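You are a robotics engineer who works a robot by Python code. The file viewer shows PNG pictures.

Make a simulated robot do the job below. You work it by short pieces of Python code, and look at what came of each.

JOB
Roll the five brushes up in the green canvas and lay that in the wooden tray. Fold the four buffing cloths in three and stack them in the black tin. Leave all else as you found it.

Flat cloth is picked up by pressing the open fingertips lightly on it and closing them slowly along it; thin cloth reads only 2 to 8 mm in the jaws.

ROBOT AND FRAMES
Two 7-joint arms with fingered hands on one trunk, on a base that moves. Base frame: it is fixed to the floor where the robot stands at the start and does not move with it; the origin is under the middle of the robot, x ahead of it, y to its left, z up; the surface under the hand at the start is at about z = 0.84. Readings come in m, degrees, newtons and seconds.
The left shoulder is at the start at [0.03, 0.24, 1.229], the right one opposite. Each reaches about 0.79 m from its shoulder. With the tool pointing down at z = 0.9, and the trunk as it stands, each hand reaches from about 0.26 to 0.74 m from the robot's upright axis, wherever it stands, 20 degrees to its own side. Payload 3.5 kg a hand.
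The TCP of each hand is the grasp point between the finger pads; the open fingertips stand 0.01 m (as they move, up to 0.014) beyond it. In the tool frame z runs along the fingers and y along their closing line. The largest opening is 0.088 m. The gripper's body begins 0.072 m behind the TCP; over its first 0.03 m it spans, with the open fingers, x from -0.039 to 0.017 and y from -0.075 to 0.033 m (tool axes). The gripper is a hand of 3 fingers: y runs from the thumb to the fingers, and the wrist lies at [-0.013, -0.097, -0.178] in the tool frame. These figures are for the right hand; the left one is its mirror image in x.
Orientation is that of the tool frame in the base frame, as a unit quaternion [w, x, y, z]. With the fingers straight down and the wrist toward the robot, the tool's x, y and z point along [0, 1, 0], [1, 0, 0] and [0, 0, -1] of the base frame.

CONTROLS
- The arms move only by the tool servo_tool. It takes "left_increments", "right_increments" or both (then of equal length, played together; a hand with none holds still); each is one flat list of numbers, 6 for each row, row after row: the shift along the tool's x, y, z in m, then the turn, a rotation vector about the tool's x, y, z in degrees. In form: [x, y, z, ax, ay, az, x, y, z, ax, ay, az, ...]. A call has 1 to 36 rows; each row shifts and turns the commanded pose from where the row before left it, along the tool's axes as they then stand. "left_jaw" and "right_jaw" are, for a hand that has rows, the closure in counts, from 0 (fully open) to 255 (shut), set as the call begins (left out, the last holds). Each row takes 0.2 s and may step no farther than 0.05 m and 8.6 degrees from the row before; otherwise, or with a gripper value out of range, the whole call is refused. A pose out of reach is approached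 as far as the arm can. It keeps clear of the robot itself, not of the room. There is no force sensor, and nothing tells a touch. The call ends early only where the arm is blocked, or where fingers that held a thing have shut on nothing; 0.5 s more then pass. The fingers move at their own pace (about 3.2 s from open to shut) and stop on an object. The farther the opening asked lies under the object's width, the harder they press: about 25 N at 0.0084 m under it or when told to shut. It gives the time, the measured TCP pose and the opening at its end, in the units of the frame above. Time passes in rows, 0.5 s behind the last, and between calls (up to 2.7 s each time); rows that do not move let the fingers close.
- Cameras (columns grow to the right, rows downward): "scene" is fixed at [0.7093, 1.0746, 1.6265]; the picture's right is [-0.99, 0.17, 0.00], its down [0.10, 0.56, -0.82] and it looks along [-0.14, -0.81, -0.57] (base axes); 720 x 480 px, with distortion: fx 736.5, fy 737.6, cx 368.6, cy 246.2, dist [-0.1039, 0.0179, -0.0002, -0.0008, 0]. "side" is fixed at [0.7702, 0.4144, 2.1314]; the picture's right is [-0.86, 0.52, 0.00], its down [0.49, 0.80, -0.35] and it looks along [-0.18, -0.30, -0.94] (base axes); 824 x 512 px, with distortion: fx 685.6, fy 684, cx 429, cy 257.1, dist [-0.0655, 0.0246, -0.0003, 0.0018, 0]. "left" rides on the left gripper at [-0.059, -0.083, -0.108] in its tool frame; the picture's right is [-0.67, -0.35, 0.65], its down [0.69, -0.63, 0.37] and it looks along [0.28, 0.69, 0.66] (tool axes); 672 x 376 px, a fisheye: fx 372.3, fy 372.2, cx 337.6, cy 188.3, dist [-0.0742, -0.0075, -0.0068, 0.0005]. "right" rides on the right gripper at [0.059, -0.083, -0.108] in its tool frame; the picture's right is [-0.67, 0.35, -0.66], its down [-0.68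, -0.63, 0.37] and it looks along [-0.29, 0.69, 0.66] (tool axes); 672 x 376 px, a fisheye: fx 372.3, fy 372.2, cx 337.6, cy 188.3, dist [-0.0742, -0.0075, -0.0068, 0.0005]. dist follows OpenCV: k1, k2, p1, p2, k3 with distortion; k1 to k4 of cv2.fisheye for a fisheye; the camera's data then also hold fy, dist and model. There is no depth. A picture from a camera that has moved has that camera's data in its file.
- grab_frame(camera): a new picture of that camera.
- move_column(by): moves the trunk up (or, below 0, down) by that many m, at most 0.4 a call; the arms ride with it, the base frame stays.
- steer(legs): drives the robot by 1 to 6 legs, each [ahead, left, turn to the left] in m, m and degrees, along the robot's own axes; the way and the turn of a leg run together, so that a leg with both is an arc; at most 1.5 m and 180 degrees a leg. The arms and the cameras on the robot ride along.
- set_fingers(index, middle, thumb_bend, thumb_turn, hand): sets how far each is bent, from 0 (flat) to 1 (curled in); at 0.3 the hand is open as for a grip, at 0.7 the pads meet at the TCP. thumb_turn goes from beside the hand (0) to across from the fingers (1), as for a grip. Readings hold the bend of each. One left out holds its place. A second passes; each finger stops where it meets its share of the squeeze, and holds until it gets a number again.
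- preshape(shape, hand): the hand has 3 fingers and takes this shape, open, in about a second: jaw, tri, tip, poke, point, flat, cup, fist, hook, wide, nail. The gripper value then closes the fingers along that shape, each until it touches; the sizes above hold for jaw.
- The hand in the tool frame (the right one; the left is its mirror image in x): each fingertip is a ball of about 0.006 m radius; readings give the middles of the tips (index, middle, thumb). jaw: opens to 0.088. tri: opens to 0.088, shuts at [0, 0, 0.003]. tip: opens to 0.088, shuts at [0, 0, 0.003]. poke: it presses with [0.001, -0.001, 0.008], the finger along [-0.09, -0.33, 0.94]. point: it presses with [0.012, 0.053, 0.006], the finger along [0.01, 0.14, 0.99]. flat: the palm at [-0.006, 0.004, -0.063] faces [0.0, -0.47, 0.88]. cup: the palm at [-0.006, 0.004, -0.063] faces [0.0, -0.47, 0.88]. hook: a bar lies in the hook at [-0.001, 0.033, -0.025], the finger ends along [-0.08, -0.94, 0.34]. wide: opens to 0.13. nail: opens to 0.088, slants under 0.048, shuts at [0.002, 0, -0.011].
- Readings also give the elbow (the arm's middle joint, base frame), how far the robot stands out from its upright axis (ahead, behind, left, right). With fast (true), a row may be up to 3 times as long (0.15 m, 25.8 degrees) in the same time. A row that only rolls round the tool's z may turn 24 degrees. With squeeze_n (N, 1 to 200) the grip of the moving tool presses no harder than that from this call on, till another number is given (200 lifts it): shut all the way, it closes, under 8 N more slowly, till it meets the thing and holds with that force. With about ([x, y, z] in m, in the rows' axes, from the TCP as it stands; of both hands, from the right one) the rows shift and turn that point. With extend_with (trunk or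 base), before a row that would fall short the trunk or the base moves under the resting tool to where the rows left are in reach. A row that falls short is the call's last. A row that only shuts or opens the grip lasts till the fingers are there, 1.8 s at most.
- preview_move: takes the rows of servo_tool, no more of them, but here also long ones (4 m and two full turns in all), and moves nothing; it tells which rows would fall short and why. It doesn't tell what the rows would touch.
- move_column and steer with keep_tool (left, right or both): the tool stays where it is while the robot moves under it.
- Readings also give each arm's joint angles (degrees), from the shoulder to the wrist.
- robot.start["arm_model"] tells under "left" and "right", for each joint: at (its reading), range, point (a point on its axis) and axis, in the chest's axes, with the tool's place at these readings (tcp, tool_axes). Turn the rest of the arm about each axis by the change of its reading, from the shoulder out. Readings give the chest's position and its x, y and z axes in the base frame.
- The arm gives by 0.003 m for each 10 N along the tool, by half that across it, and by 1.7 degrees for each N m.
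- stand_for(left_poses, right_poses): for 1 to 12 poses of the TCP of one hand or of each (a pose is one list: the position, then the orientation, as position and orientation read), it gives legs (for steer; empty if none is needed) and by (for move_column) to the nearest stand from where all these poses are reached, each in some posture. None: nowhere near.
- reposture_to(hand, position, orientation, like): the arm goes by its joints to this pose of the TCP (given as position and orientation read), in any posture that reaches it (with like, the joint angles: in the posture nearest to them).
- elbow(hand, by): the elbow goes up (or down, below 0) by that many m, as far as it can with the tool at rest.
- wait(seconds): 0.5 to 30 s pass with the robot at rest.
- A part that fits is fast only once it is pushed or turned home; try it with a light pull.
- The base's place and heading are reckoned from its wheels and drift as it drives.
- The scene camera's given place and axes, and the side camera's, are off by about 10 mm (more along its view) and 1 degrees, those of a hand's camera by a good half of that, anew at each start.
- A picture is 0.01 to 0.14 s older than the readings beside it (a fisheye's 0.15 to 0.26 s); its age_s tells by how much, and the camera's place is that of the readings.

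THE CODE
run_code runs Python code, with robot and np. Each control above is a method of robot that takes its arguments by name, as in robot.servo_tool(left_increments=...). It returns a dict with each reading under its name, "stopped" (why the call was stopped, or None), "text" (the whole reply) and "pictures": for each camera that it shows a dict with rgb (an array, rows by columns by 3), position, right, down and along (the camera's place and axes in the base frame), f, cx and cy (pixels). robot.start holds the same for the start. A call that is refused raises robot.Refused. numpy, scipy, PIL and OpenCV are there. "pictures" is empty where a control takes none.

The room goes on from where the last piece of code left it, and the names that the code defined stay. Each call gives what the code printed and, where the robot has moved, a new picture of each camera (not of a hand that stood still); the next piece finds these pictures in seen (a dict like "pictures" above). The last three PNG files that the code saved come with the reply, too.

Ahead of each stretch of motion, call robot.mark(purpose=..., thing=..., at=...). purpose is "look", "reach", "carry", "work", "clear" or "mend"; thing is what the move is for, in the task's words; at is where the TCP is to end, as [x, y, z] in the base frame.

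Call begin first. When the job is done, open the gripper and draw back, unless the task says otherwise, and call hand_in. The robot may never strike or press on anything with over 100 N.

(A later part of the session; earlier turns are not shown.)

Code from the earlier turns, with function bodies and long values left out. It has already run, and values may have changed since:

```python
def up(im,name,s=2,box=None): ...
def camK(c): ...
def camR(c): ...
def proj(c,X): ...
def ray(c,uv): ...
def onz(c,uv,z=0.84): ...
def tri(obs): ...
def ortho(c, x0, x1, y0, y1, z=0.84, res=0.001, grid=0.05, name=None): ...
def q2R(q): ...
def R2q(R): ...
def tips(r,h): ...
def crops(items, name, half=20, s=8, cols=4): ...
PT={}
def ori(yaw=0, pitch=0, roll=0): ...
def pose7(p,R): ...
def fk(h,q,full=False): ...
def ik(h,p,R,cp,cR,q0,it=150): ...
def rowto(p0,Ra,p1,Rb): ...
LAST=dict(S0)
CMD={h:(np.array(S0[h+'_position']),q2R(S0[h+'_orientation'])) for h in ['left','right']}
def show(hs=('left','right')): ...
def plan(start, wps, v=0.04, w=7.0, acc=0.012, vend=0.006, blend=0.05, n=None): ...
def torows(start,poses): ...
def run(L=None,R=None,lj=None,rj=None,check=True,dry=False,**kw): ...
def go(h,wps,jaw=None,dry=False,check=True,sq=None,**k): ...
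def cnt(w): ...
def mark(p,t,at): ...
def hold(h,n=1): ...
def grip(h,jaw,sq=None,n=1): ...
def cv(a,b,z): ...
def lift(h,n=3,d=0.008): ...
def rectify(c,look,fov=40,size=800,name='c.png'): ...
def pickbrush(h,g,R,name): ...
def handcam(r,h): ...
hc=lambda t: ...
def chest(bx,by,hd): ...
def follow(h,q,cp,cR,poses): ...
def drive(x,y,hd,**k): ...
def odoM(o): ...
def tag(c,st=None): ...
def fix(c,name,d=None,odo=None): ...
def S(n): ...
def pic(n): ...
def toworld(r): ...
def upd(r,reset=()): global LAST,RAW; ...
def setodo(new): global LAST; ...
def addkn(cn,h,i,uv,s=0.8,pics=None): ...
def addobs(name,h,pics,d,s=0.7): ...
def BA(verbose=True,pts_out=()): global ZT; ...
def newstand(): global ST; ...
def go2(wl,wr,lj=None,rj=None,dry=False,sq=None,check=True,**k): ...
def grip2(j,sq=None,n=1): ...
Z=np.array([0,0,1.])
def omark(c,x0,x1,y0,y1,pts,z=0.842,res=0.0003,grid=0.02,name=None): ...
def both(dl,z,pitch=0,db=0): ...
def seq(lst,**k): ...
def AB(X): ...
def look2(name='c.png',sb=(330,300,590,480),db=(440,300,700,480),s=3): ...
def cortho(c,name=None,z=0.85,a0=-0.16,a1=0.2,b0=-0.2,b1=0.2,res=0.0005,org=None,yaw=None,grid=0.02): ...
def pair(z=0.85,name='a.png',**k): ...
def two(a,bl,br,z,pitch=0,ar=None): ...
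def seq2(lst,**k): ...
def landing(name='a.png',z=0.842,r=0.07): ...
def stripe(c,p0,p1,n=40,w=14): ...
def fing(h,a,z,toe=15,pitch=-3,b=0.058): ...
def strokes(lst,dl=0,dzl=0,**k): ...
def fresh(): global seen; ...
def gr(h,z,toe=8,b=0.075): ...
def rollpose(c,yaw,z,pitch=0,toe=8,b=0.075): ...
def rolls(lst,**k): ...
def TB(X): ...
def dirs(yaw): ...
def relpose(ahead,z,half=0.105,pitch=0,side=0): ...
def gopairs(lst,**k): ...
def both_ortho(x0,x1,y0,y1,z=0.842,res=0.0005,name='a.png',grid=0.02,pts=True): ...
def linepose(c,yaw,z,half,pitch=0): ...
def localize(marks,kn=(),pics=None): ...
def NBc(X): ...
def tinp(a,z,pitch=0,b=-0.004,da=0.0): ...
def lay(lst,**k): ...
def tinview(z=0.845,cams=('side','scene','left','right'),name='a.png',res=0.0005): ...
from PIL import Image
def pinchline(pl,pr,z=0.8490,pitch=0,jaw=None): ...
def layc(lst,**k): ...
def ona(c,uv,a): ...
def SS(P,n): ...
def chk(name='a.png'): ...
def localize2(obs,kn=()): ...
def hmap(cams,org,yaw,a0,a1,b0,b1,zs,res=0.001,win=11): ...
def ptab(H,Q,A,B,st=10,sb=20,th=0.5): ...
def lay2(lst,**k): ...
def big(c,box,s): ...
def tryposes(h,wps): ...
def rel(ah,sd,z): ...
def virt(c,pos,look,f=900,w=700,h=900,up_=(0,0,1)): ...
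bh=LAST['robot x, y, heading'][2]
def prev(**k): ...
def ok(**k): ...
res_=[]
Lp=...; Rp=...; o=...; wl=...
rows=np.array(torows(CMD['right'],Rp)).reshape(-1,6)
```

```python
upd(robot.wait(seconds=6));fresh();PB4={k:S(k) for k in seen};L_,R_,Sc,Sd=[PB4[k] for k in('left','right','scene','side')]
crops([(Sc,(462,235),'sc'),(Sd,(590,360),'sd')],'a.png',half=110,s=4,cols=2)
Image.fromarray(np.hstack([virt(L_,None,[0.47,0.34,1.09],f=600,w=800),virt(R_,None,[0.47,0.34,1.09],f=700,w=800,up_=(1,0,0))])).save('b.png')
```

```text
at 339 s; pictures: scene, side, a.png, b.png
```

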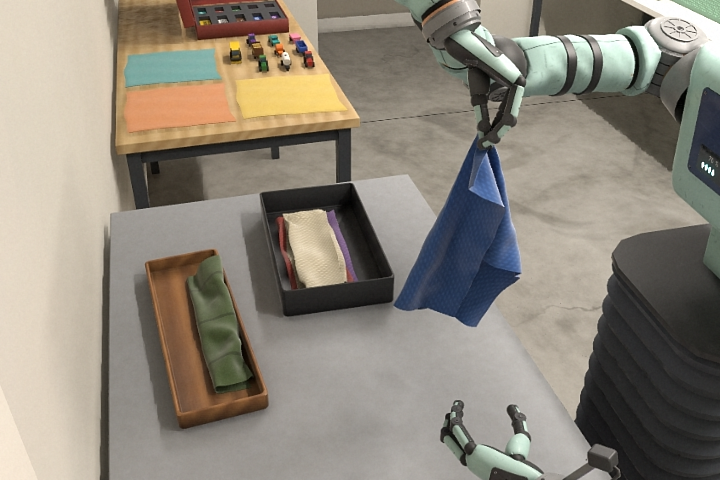

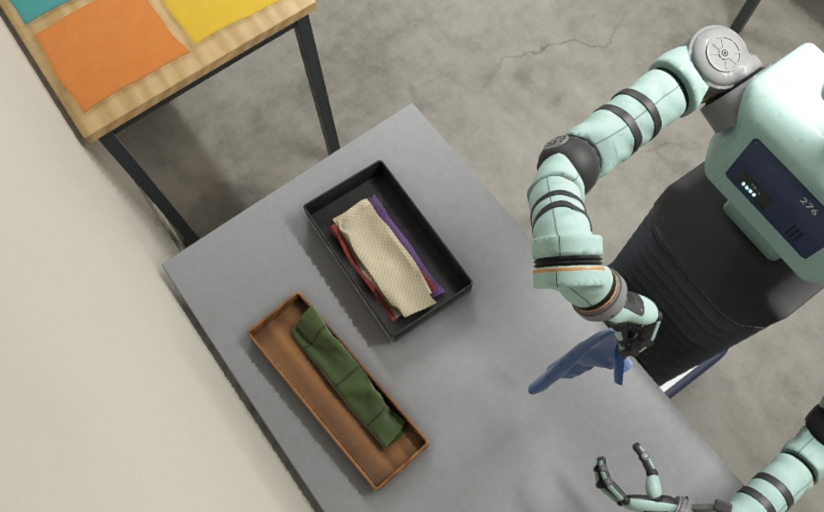

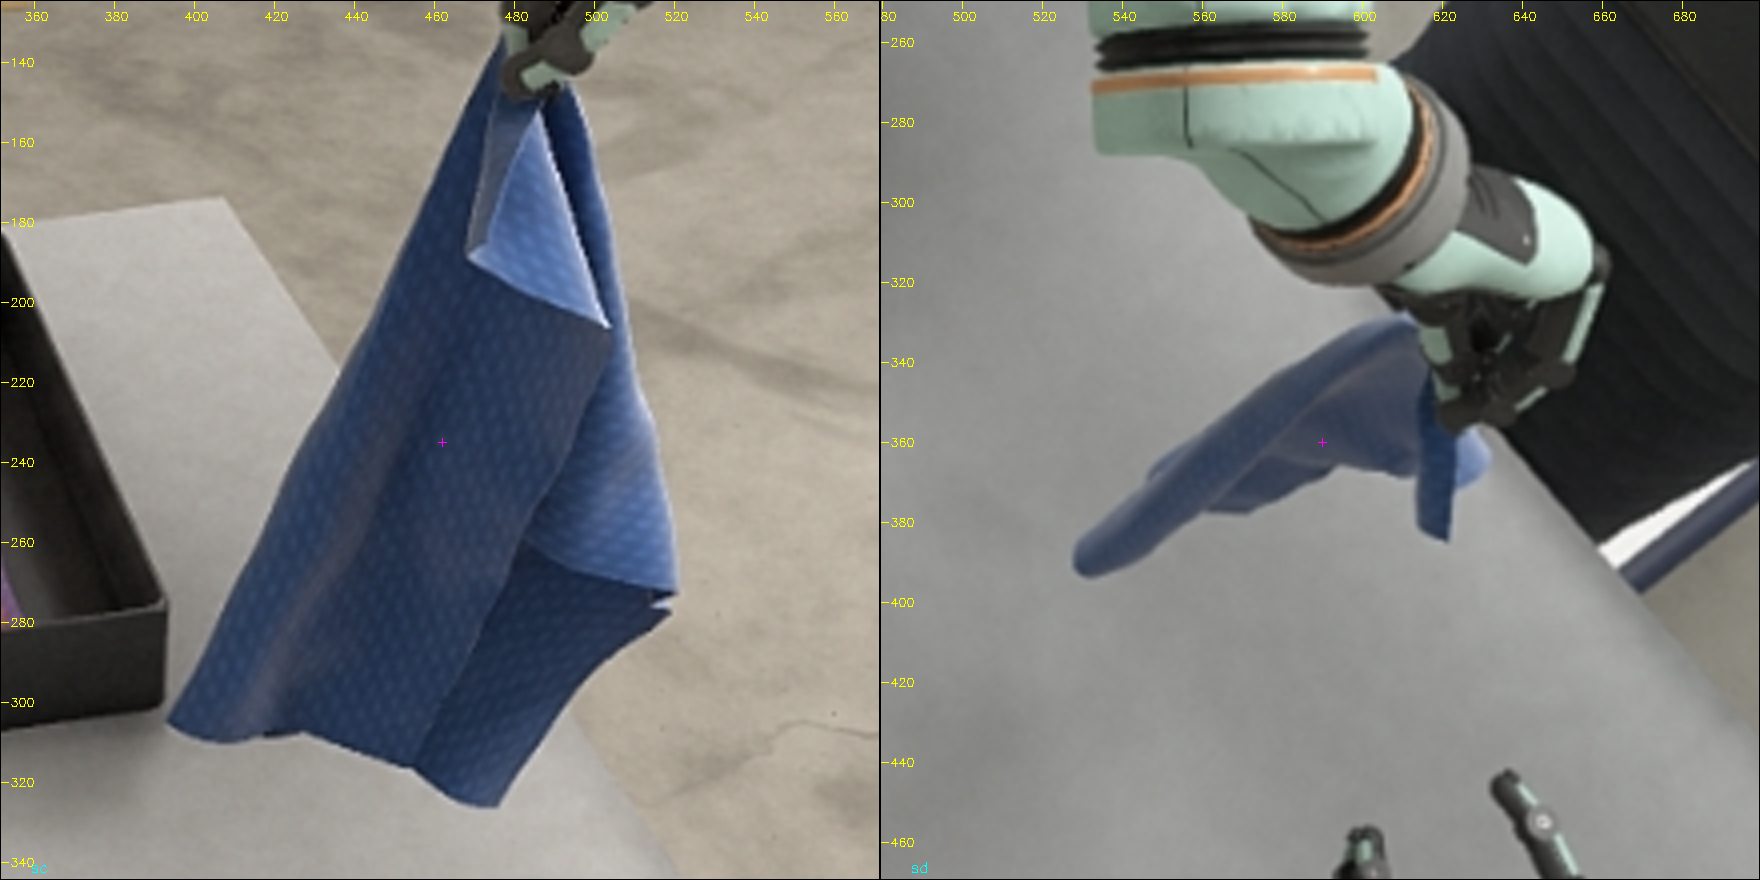

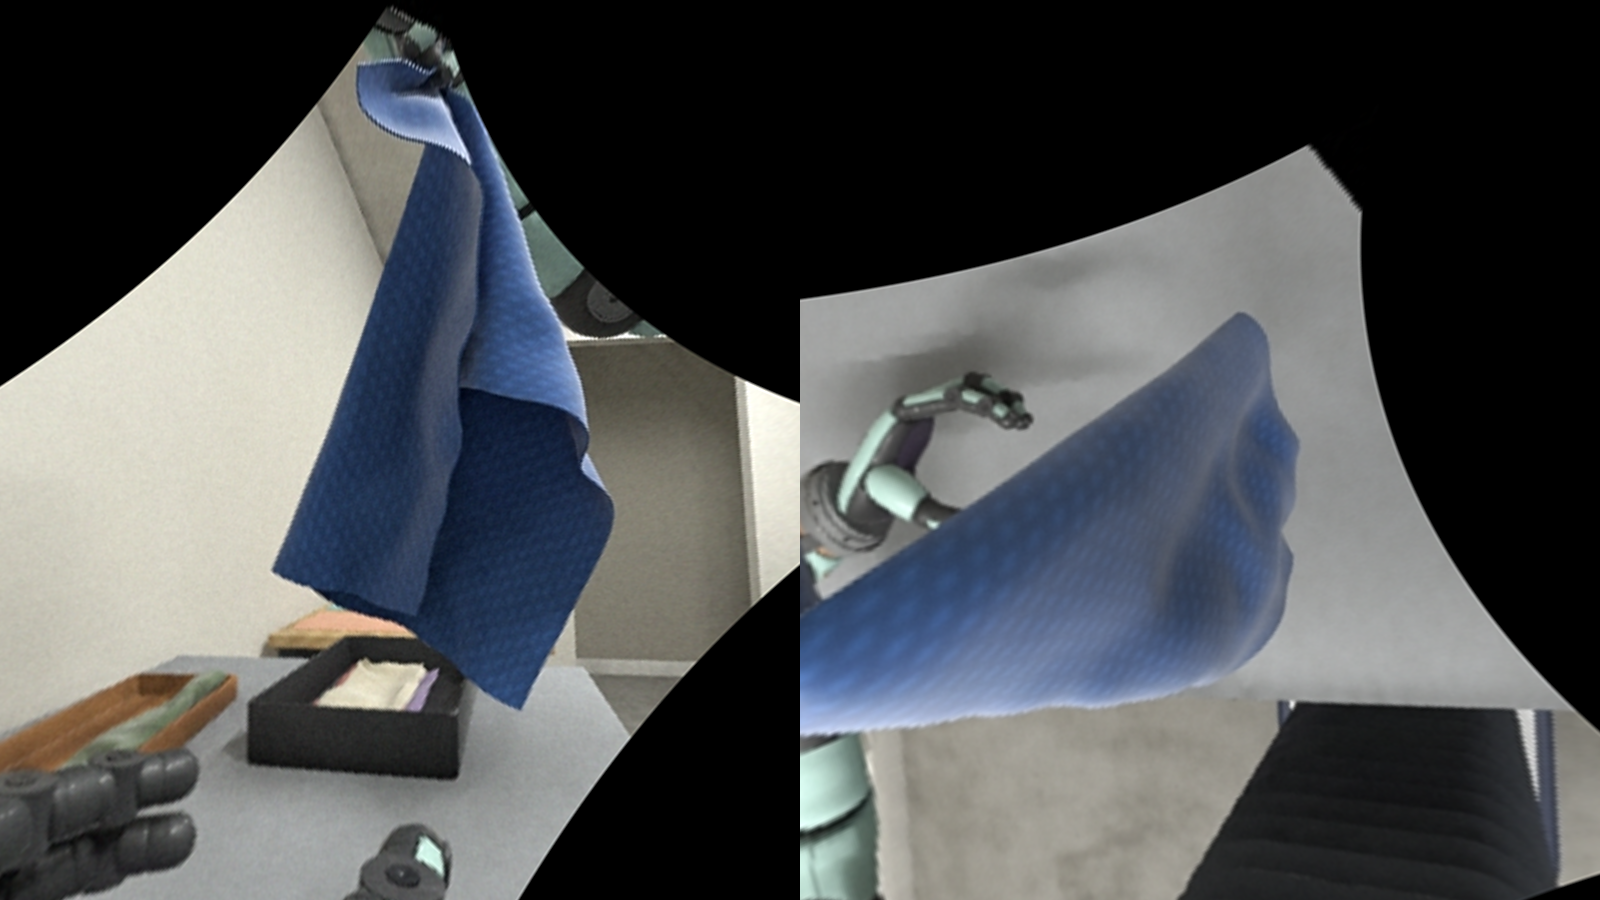

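```python
fresh();PB4={k:S(k) for k in seen};L_,R_,Sc,Sd=[PB4[k] for k in('left','right','scene','side')]
crops([(Sc,(470,312),'sc'),(L_,(490,300),'L'),(L_,(465,210),'L'),(Sc,(410,300),'sc'),(Sc,(500,270),'sc'),(L_,(595,255),'L')],'a.png',half=50,s=5,cols=3)
for yw_ in (-45,-55,-65,-75):
  for ah in (0.40,0.44):
    w=[(rel(ah+0.06,0.08,0.985),ori(bh+yw_,0,-90)),(rel(ah,0.02,0.985),ori(bh+yw_,0,-90))]
    print(yw_,ah,prev(left=w)[:200].split('\nleft fingertips')[0])
```

```text
-45 0.4 every row is in reach
-45 0.44 every row is in reach
-55 0.4 every row is in reach
-55 0.44 left hand would fall short: row 1 (row 1: the arm is stretched; short by 0.009 m and 4.0 degrees; another posture of the arm reaches the last pose; with extend_with the robot looks for a place from wh
-65 0.4 every row is in reach
-65 0.44 left hand would fall short: row 1, 2 (row 1: the arm is stretched; short by 0.024 m and 13.0 degrees; another posture of the arm reaches the last pose; with extend_with the robot looks for a place fro
-75 0.4 left hand would fall short: row 1 (row 1: joint 5 at its end (1 is at the shoulder); short by 0.02 m and 13.0 degrees; another posture of the arm reaches the last pose; with extend_with the robot look
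-75 0.44 left hand would fall short: row 1, 2 (row 1: the arm is stretched; short by 0.035 m and 23.0 degrees; the last pose is in reach with the trunk moved by -0.1 m; with extend_with the robot looks for a p
at 339 s; pictures: scene, side, a.png
```

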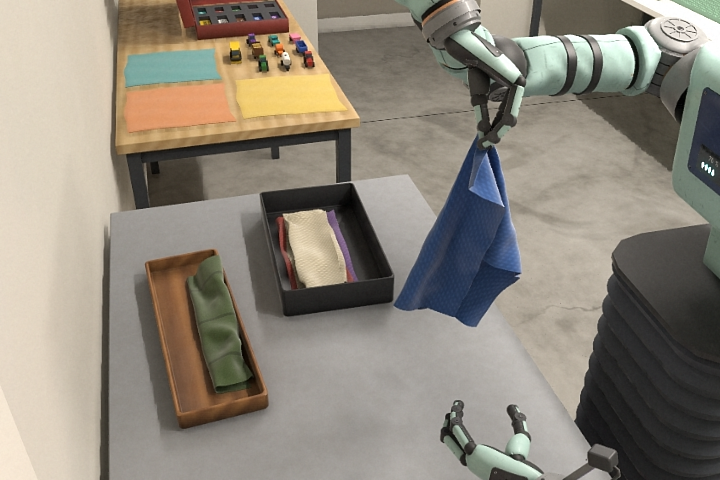

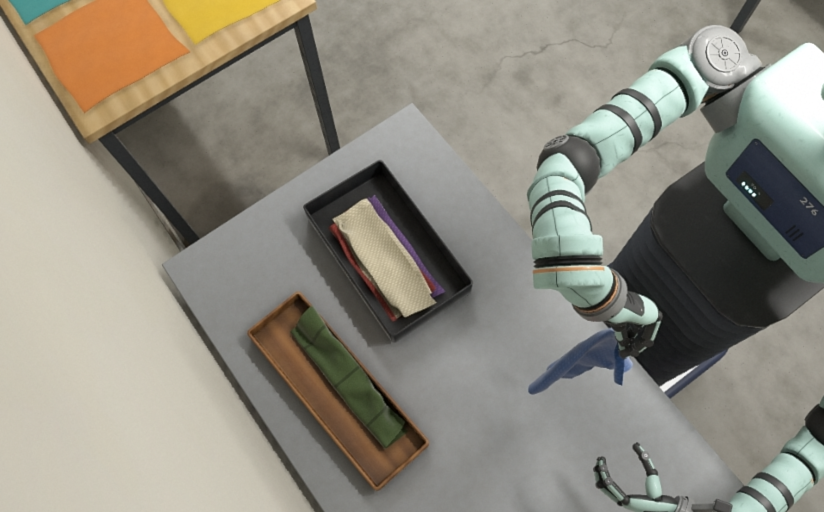

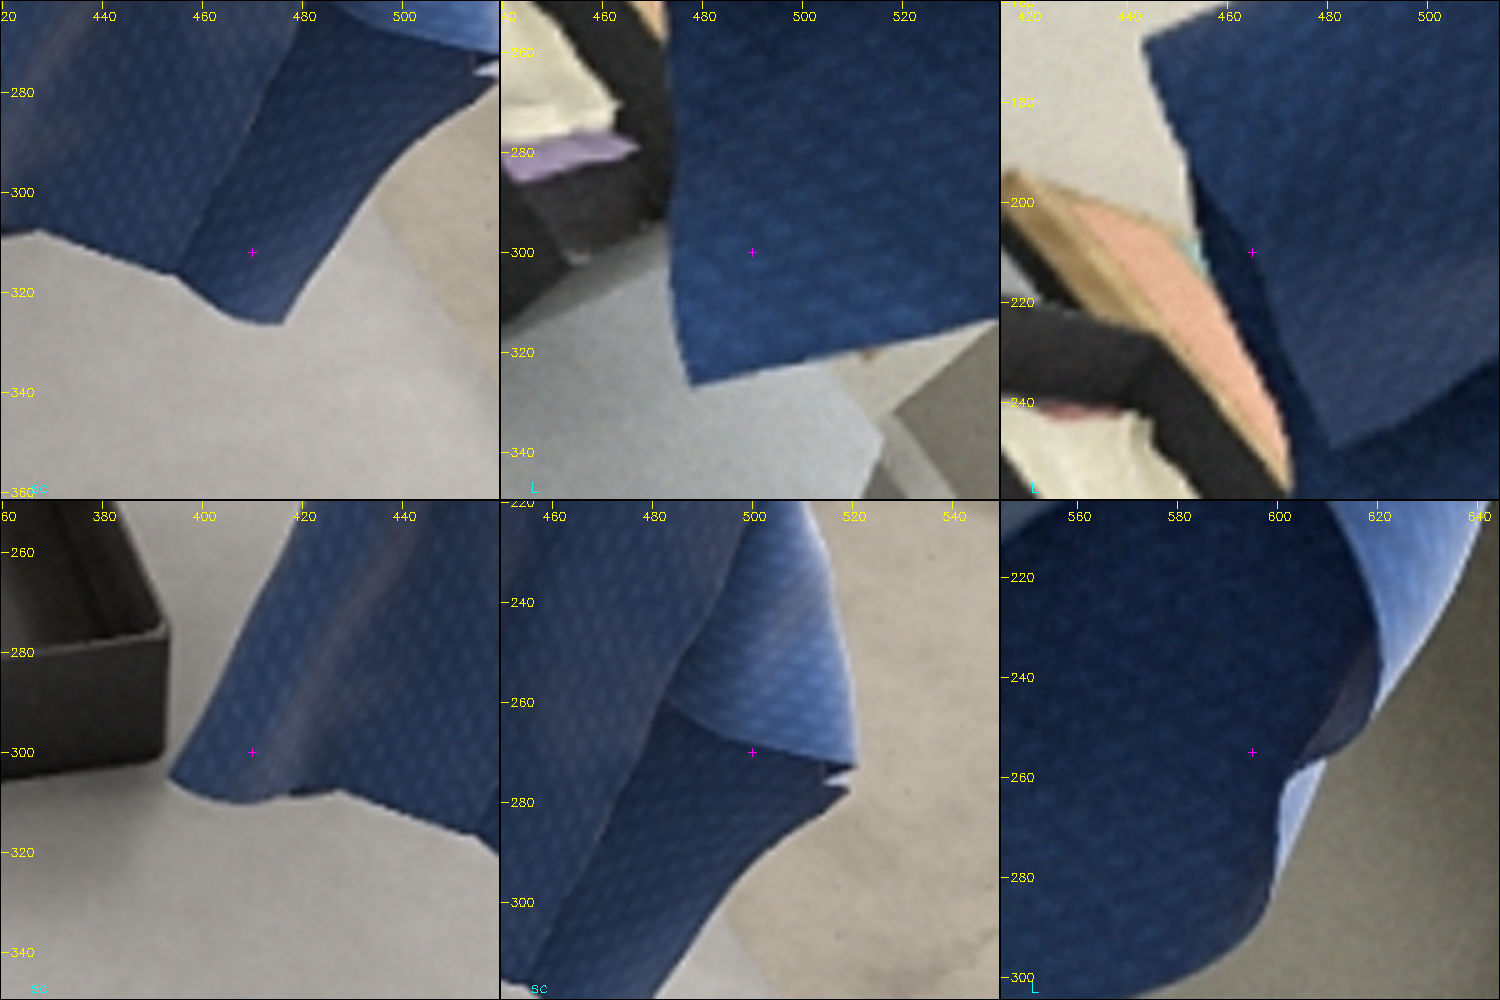

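```python
for nm,a,b in [('C',(478,327),(476,326.5)),('D',(481,249),(455,316.5)),('fold',(443,168),(393,304.5)),('r1',(599,285),(519,277))]:
    X,e=tri([(L_,a),(Sc,b)]);print(nm,X.round(4),np.round(e,4),proj(Sd,X).round(0),np.linalg.norm(X-LAST['right_position']).round(3));PT['bl_'+nm]=X
def curvetri(ca,pa,cb,poly):
    poly=np.array(poly,float);s=np.linspace(0,len(poly)-1,200);P=np.c_[np.interp(s,range(len(poly)),poly[:,0]),np.interp(s,range(len(poly)),poly[:,1])]
    out=[tri([(ca,pa),(cb,p)]) for p in P];i=int(np.argmin([max(o[1]) for o in out]));return out[i][0].round(4),round(max(out[i][1]),4),P[i].round(1)
for p in [(474.5,314),(473.3,300),(474,285),(473,265)]: print('short',curvetri(L_,p,Sc,[(476,326.5),(468,326),(462,322.5),(455,316.5),(440,309),(420,304)]))
for p in [(495,323),(515,319),(540,313)]: print('long',curvetri(L_,p,Sc,[(476,326.5),(484,312),(491,300),(498,291),(508,284),(519,277)]))
```

```text
C [0.4138 0.3331 0.9681] [0.0004 0.0004] [[577. 357.]] 0.306
D [0.4565 0.3616 1.0142] [0.0016 0.0016] [[572. 378.]] 0.256
fold [0.5352 0.3436 1.0306] [0.0012 0.0012] [[528. 392.]] 0.258
r1 [0.3728 0.357  1.0656] [0. 0.] [[619. 343.]] 0.218
short (array([0.4249, 0.3349, 0.9724]), 0.0, array([468.8, 326. ]))
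short (array([0.4375, 0.3144, 0.9731]), 0.0, array([455.8, 317.2]))
short (array([0.4474, 0.3167, 0.9821]), 0.0, array([449.9, 313.9]))
short (array([0.4622, 0.315 , 0.9917]), 0.0, array([439.6, 308.9]))
long (array([0.4076, 0.3311, 0.9808]), 0.0, array([480.6, 318.1]))
long (array([0.3991, 0.327 , 0.9952]), 0.0, array([486.7, 307.4]))
long (array([0.3886, 0.3252, 1.0144]), 0.0, array([495.1, 294.7]))
at 339 s; pictures: none, as the robot has not moved
```

```python
G=np.array([0.421,0.324,0.986])
out={}
for yw_ in (-35,-45,-55,-65,-75):
  row=''
  for ro,p in [(-80,0),(-90,0),(-100,0),(-110,0),(-120,0),(-90,-15),(-100,-15),(-110,-15),(-90,15),(-100,15),(-110,15)]:
    R=ori(bh+yw_,p,ro);w=[(G-0.045*R[:,2],R),(G,R)]
    row+=' %d/%d:%s'%(ro,p,'Y' if ok(left=w)[0] else '-')
  print(yw_,row)
print(ori(bh-55,0,-100).round(2),ori(bh-55,15,-100).round(2))
```

```text
-35  -80/0:Y -90/0:Y -100/0:Y -110/0:Y -120/0:Y -90/-15:Y -100/-15:Y -110/-15:- -90/15:Y -100/15:Y -110/15:Y
-45  -80/0:Y -90/0:Y -100/0:Y -110/0:Y -120/0:Y -90/-15:- -100/-15:- -110/-15:- -90/15:Y -100/15:Y -110/15:Y
-55  -80/0:Y -90/0:Y -100/0:- -110/0:- -120/0:- -90/-15:- -100/-15:- -110/-15:- -90/15:Y -100/15:Y -110/15:Y
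-65  -80/0:- -90/0:- -100/0:- -110/0:- -120/0:- -90/-15:- -100/-15:- -110/-15:- -90/15:Y -100/15:Y -110/15:Y
-75  -80/0:- -90/0:- -100/0:- -110/0:- -120/0:- -90/-15:- -100/-15:- -110/-15:- -90/15:- -100/15:- -110/15:-
[[-0.14  0.62 -0.77]
 [-0.11 -0.78 -0.61]
 [-0.98  0.    0.17]] [[-0.14  0.8  -0.58]
 [-0.11 -0.6  -0.79]
 [-0.98 -0.04  0.17]]
at 339 s; pictures: scene, side
```

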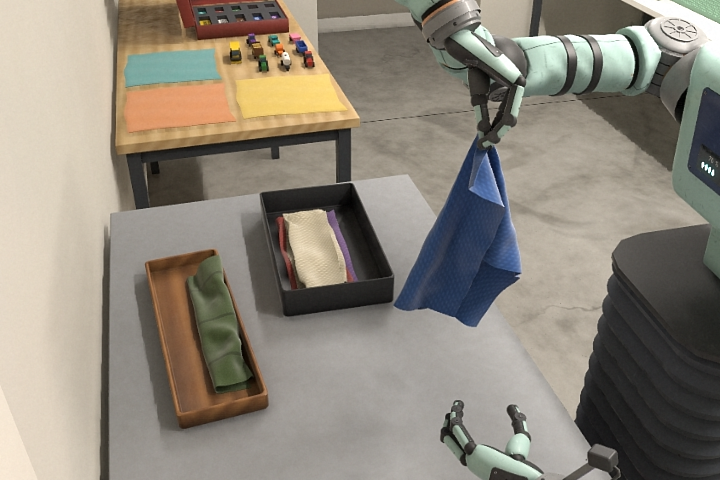

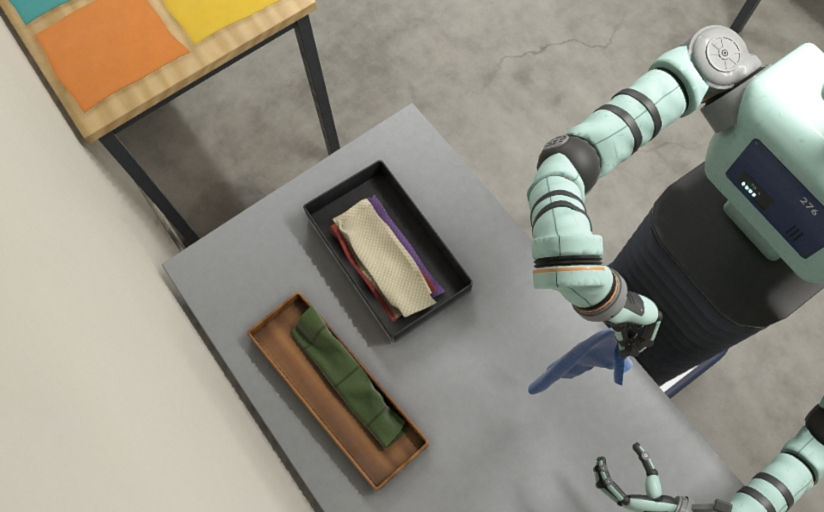

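```python
G=np.array([0.423,0.323,0.990]);Rl=ori(bh-46,0,-110)
wl=[(np.array([0.468,0.385,0.977]),ori(bh-36,0,-104)),(np.array([0.458,0.332,0.977]),ori(bh-44,0,-109)),(G,Rl)]
Lp=plan(CMD['left'],wl,v=0.02,acc=0.004,vend=0.002,blend=0.02)
o,t=ok(left=Lp);print(len(Lp),t[:300])
if o:
    mark('reach','blue buffing cloth',G)
    run(L=Lp,lj=cnt(0.06));show();fresh()
    c=S('scene');tp=proj(c,tips(LAST,'left'))
    crops([(c,tp.mean(0),'sc',tp),(S('left'),(380,260),'L',proj(S('left'),LAST['left_position']))],'a.png',half=90,s=4,cols=2)
```

```text
15 every row is in reach
left fingertips at the last pose, as now bent (base frame): [[0.46, 0.342, 0.995], [0.456, 0.339, 0.982], [0.411, 0.381, 0.99]]
t 342.7 stopped None base [-0.0217, 0.3042, 3.46] chest [-0.0284, 0.3092, 1.2292]
left [0.4238 0.3232 0.99  ] err [0.8 0.2 0. ] ang 0.4 w 0.059 bend [0.43, 0.43, 0.44, 0.99] q [35.6, 4.5, -9.6, 52.9, 149.6, -102.3, 34.2] elb [0.185, 0.558, 0.987]
   tips [[0.4494, 0.2989, 0.9961], [0.4465, 0.2945, 0.9828], [0.3949, 0.3468, 0.9905]]
right [0.4451 0.3717 1.2703] err [ 0.1108 -0.7924  0.3   ] ang 0.3 w 0.0 bend [0.7, 0.72, 0.7, 1.0] q [91.0, 17.1, -20.1, 62.7, 156.5, -142.7, -29.8] elb [0.342, 0.115, 1.256]
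   tips [[0.4412, 0.3698, 1.2634], [0.4514, 0.3799, 1.2716], [0.4467, 0.3737, 1.2698]]
at 343 s; pictures: scene, left, side, a.png
```

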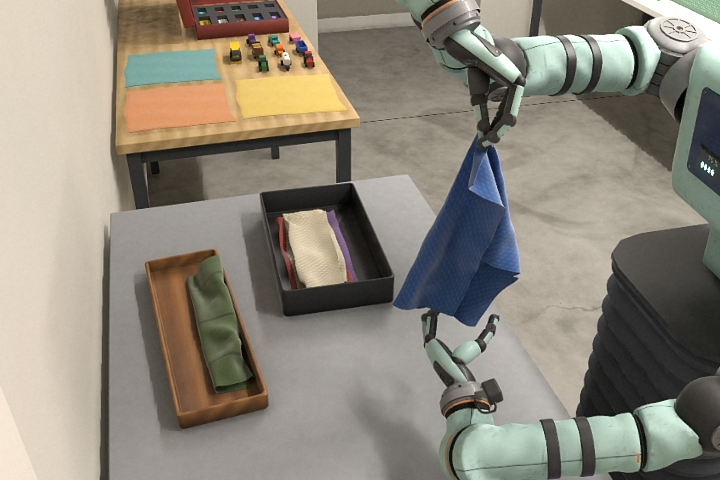

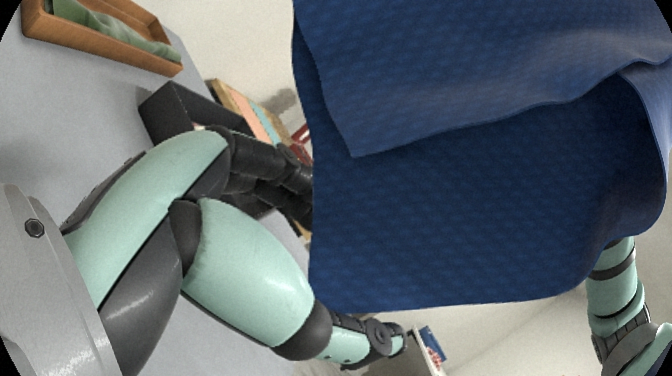

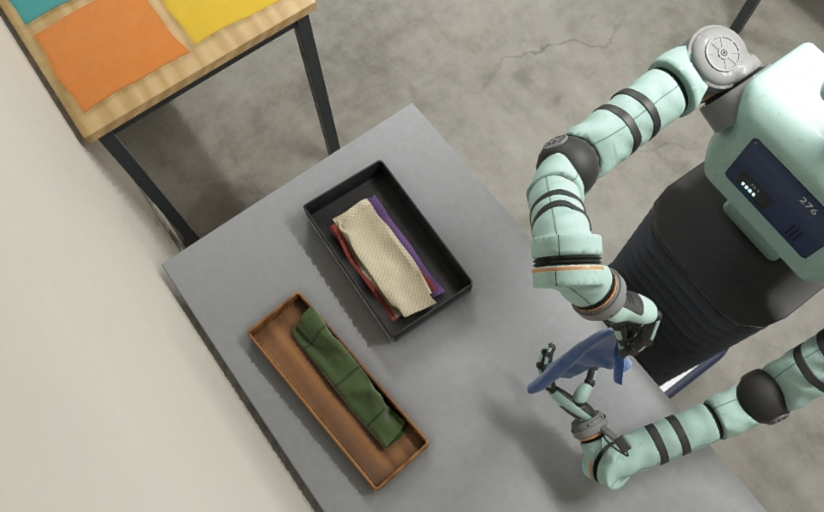

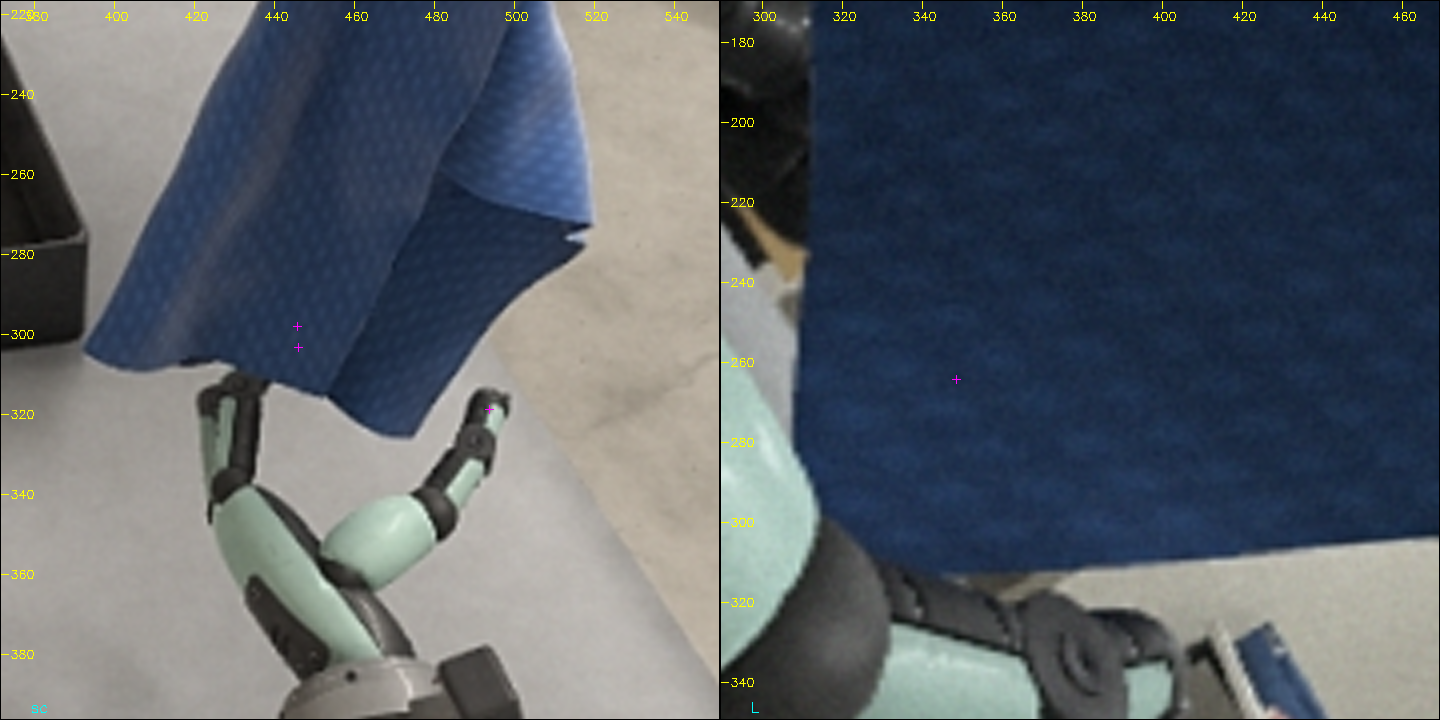

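```python
mark('work','blue buffing cloth',G)
grip('left',255,12,6);show();fresh()
c=S('scene');tp=proj(c,tips(LAST,'left'))
crops([(c,tp.mean(0),'sc',tp),(S('left'),(380,260),'L',proj(S('left'),LAST['left_position']))],'a.png',half=90,s=4,cols=2)
```

```text
t 346.7 stopped None base [-0.0217, 0.3042, 3.46] chest [-0.0284, 0.3092, 1.2292]
left [0.4239 0.3233 0.99  ] err [0.91 0.29 0.  ] ang 0.4 w 0.0 bend [0.7, 0.72, 0.7, 1.0] q [35.6, 4.5, -9.6, 52.8, 149.7, -102.3, 34.1] elb [0.185, 0.558, 0.987]
   tips [[0.4239, 0.3236, 0.9989], [0.4186, 0.3204, 0.9828], [0.418, 0.3255, 0.9923]]
right [0.4451 0.3717 1.2703] err [ 0.1108 -0.7924  0.3   ] ang 0.4 w 0.0 bend [0.7, 0.72, 0.7, 1.0] q [91.0, 17.1, -20.1, 62.7, 156.5, -142.7, -29.8] elb [0.342, 0.115, 1.256]
   tips [[0.4412, 0.3698, 1.2634], [0.4514, 0.3799, 1.2716], [0.4467, 0.3737, 1.2698]]
at 347 s; pictures: scene, left, side, a.png
```

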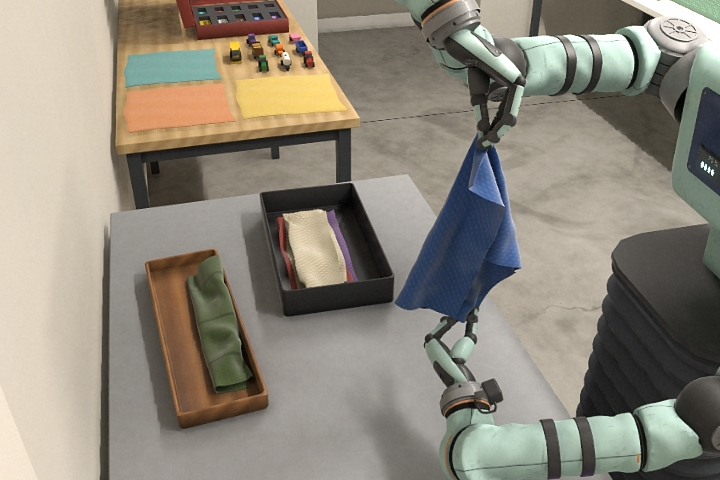

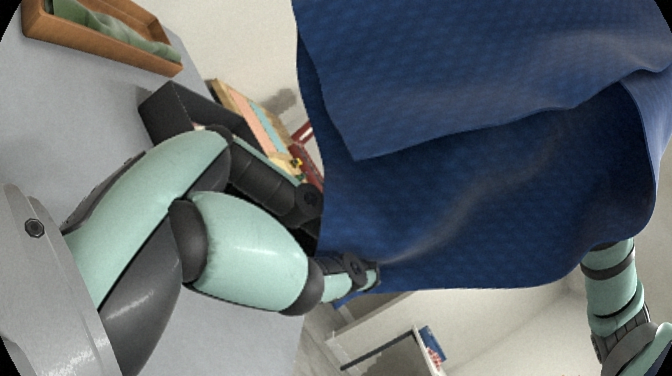

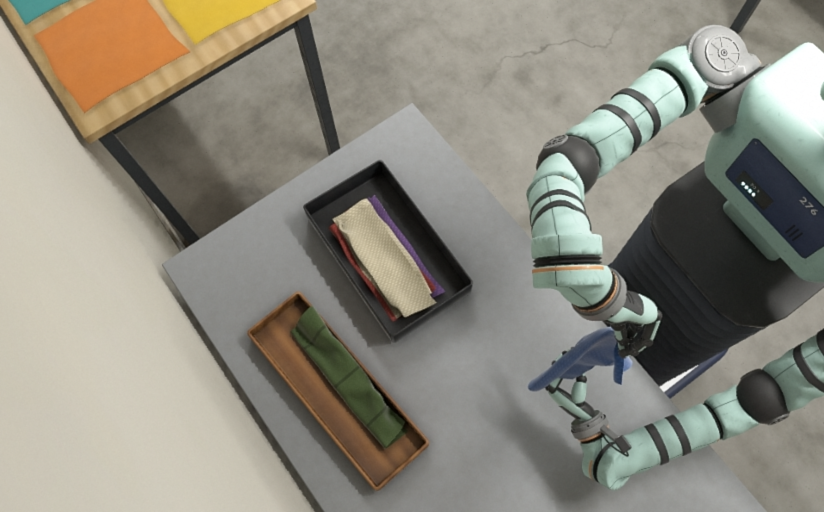

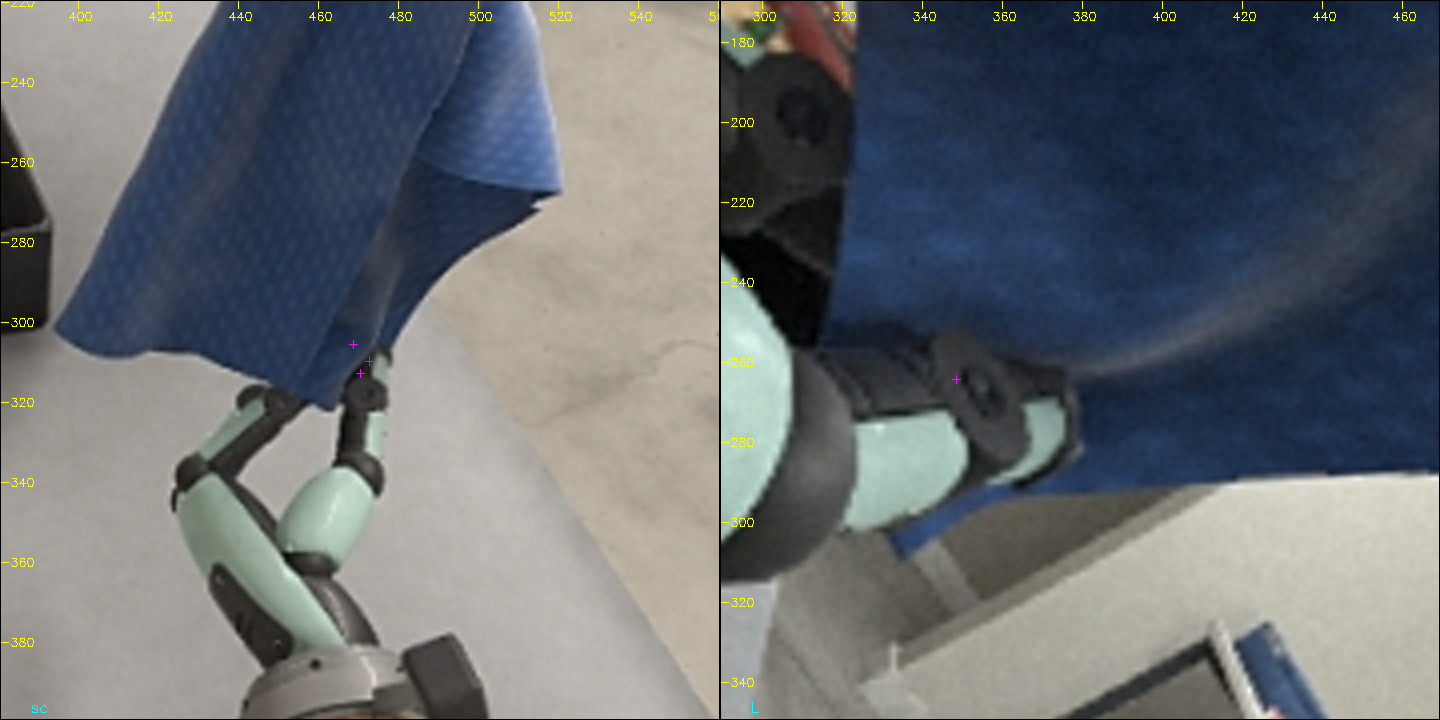

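```python
from scipy.spatial.transform import Slerp,Rotation as Rot
def sl(Ra,Rb,t): return Slerp([0,1],Rot.from_matrix([Ra,Rb]))(t).as_matrix()
pL,RL=CMD['left'];pR,RR=CMD['right'];u,v=dirs(bh)
M0=(pL+pR)/2;d0=(pR-pL)/2;M1=rel(0.48,-0.01,1.18)
ph0=np.arctan2(-d0@v,d0[2]);r0=np.hypot(d0@v,d0[2]);x0=d0@u
N=26;Lp=[];Rp=[]
for k in range(1,N+1):
    s=k/N;t=s-np.sin(2*np.pi*s)/(2*np.pi)*0.8
    ph=ph0+(np.radians(128)-ph0)*t;r=r0+(0.122-r0)*min(1,3*t);d=-np.sin(ph)*r*v+np.cos(ph)*r*Z+x0*(1-t)*u;M=M0+(M1-M0)*t
    Lp.append((M-d,sl(RL,ori(bh,10,10),t)));Rp.append((M+d,sl(RR,ori(bh+100,0,-5),t)))
o,t=ok(left=Lp,right=Rp);print(t[:400])
for h,P_ in(('left',Lp),('right',Rp)):
    rows=np.array(torows(CMD[h],P_)).reshape(-1,6);print(np.linalg.norm(rows[:,3:],axis=1).max().round(1),np.linalg.norm(rows[:,:3],axis=1).max().round(3),P_[-1][0].round(3))
if o:
    mark('work','blue buffing cloth',Lp[-1][0])
    run(L=Lp,R=Rp,lj=255,squeeze_n=15);show()
```

```text
every row is in reach
left fingertips at the last pose, as now bent (base frame): [[0.462, 0.451, 1.251], [0.458, 0.469, 1.253], [0.455, 0.457, 1.251]]
right fingertips at the last pose, as now bent (base frame): [[0.475, 0.27, 1.1], [0.492, 0.27, 1.103], [0.484, 0.269, 1.103]]
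8.9 0.023 [0.452 0.419 1.255]
3.7 0.019 [0.464 0.227 1.105]
Traceback (most recent call last):
  File "code147", line 16, in <module>
    run(L=Lp,R=Rp,lj=255,squeeze_n=15);show()
    ~~~^^^^^^^^^^^^^^^^^^^^^^^^^^^^^^^
  File "code8", line 49, in run
    r=robot.servo_tool(**a,**kw)
Refused: row 13 steps farther than a row can; nothing moved
at 347 s; pictures: scene, side
```

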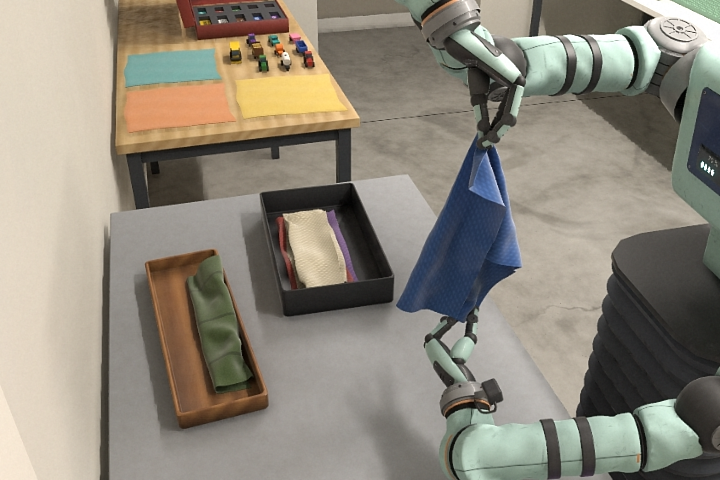

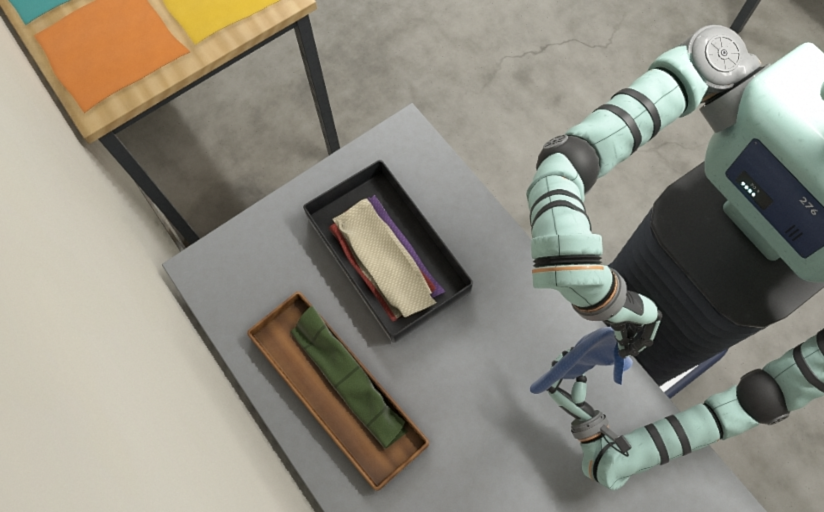

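```python
N=26;Lp=[];Rp=[]
for k in range(1,N+1):
    s=k/N;t=s-np.sin(2*np.pi*s)/(2*np.pi)*0.62
    ph=ph0+(np.radians(128)-ph0)*t;r=r0+(0.122-r0)*min(1,3*t);d=-np.sin(ph)*r*v+np.cos(ph)*r*Z+x0*(1-t)*u;M=M0+(M1-M0)*t
    Lp.append((M-d,sl(RL,ori(bh,10,10),t)));Rp.append((M+d,sl(RR,ori(bh+100,0,-5),t)))
mark('work','blue buffing cloth',Lp[-1][0])
run(L=Lp,R=Rp,lj=255,squeeze_n=15);show();fresh()
crops([(S('scene'),(462,235),'sc'),(S('side'),(590,360),'sd')],'a.png',half=130,s=3,cols=2)
```

```text
t 353.3 stopped None base [-0.0217, 0.3042, 3.46] chest [-0.0287, 0.3085, 1.2295]
left [0.4527 0.4191 1.2548] err [ 0.4635 -0.0691 -0.3107] ang 0.2 w 0.0 bend [0.7, 0.73, 0.7, 1.0] q [99.7, 47.5, -55.7, 111.1, 112.1, -135.5, 121.7] elb [0.279, 0.668, 1.331]
   tips [[0.4542, 0.4137, 1.2518], [0.4493, 0.4263, 1.2535], [0.4475, 0.4181, 1.2507]]
right [0.4642 0.2275 1.1051] err [0.3794 0.255  0.2107] ang 0.4 w 0.0 bend [0.69, 0.72, 0.7, 1.0] q [59.3, 35.2, -20.8, 92.8, 130.2, -122.7, -3.7] elb [0.302, -0.026, 1.127]
   tips [[0.4581, 0.2288, 1.0997], [0.4752, 0.227, 1.1041], [0.467, 0.228, 1.1018]]
at 353 s; pictures: scene, right, left, side, a.png
```

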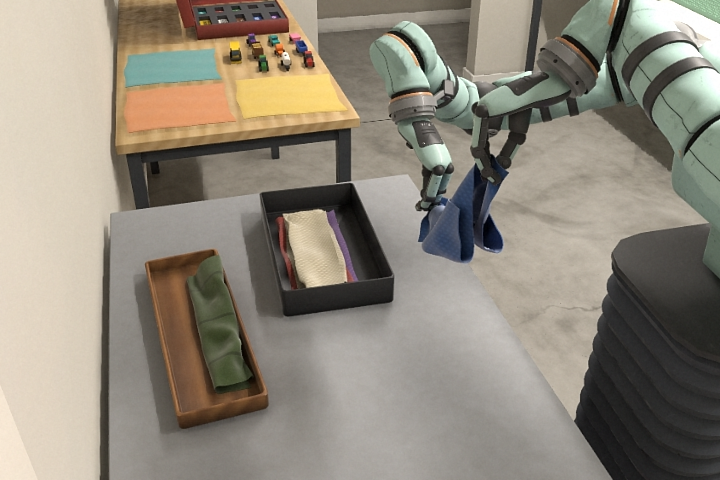

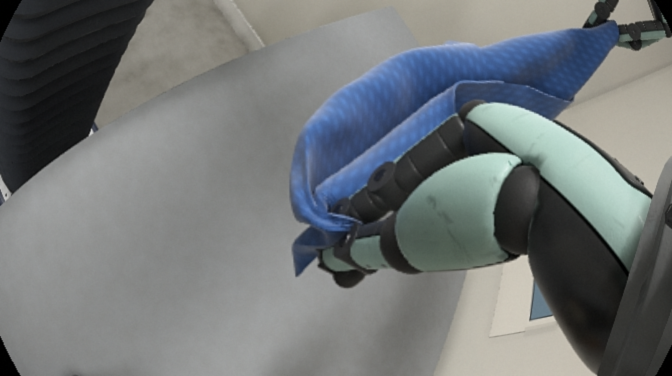

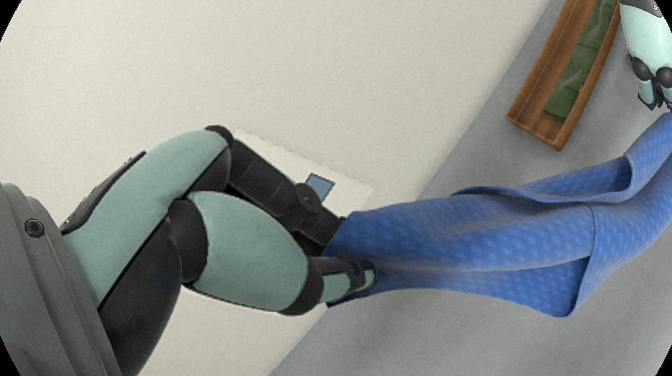

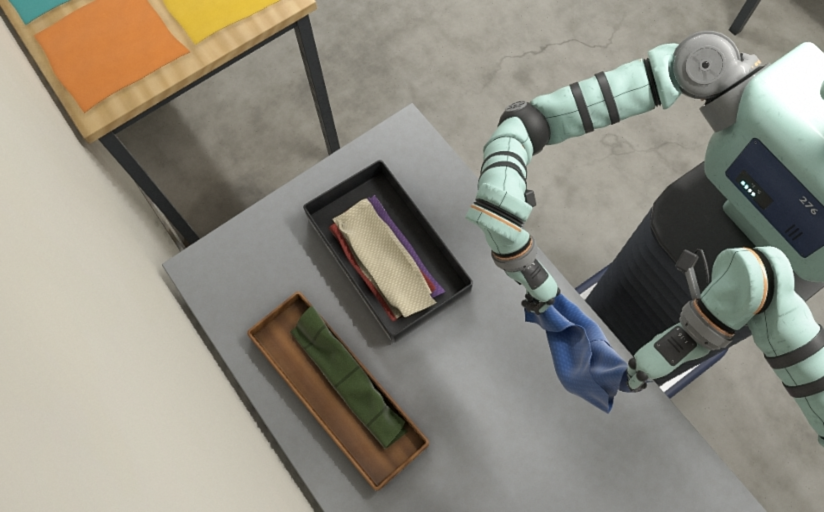

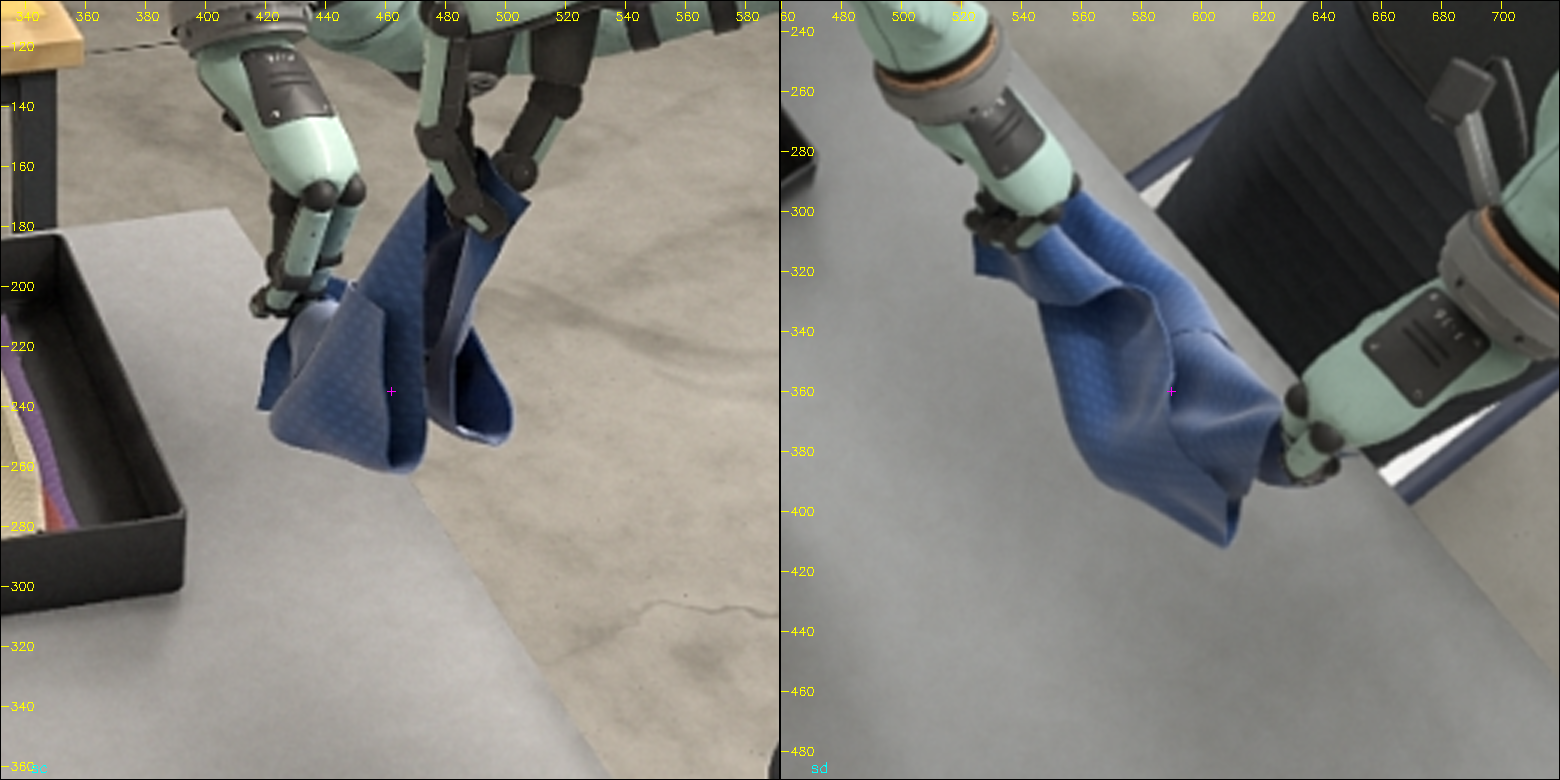

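```python
wr=[(rel(0.48,-0.135,1.095),ori(bh+92,0,3)),(rel(0.47,-0.14,1.02),ori(bh+10,0,82))]
Rp=hold('right',4)+plan(CMD['right'],wr,v=0.02,acc=0.005,vend=0.003,blend=0.02)
o,t=ok(right=Rp);print(len(Rp),t[:300])
if o:
    mark('clear','blue buffing cloth',wr[-1][0])
    run(R=Rp,rj=cnt(0.055));show()
```

```text
25 every row is in reach
right fingertips at the last pose, as now bent (base frame): [[0.477, 0.239, 1.025], [0.472, 0.234, 1.009], [0.474, 0.236, 1.017]]
t 359.9 stopped None base [-0.0217, 0.3042, 3.46] chest [-0.0295, 0.3082, 1.2296]
left [0.4527 0.4188 1.2549] err [ 0.4535 -0.3691 -0.2107] ang 0.2 w 0.0 bend [0.7, 0.73, 0.7, 1.0] q [99.6, 47.5, -55.6, 110.9, 111.9, -135.4, 121.5] elb [0.279, 0.668, 1.33]
   tips [[0.4542, 0.4134, 1.2519], [0.4493, 0.426, 1.2536], [0.4475, 0.4178, 1.2508]]
right [0.4554 0.1927 1.02  ] err [-0.5225 -0.1505  0.    ] ang 0.1 w 0.0546 bend [0.45, 0.46, 0.46, 1.0] q [15.3, 28.7, -3.1, 98.5, 117.7, -65.2, 38.4] elb [0.125, -0.061, 0.975]
   tips [[0.4873, 0.2053, 1.0245], [0.4875, 0.2019, 1.0101], [0.4216, 0.1881, 1.0197]]
at 360 s; pictures: scene, right, side
```

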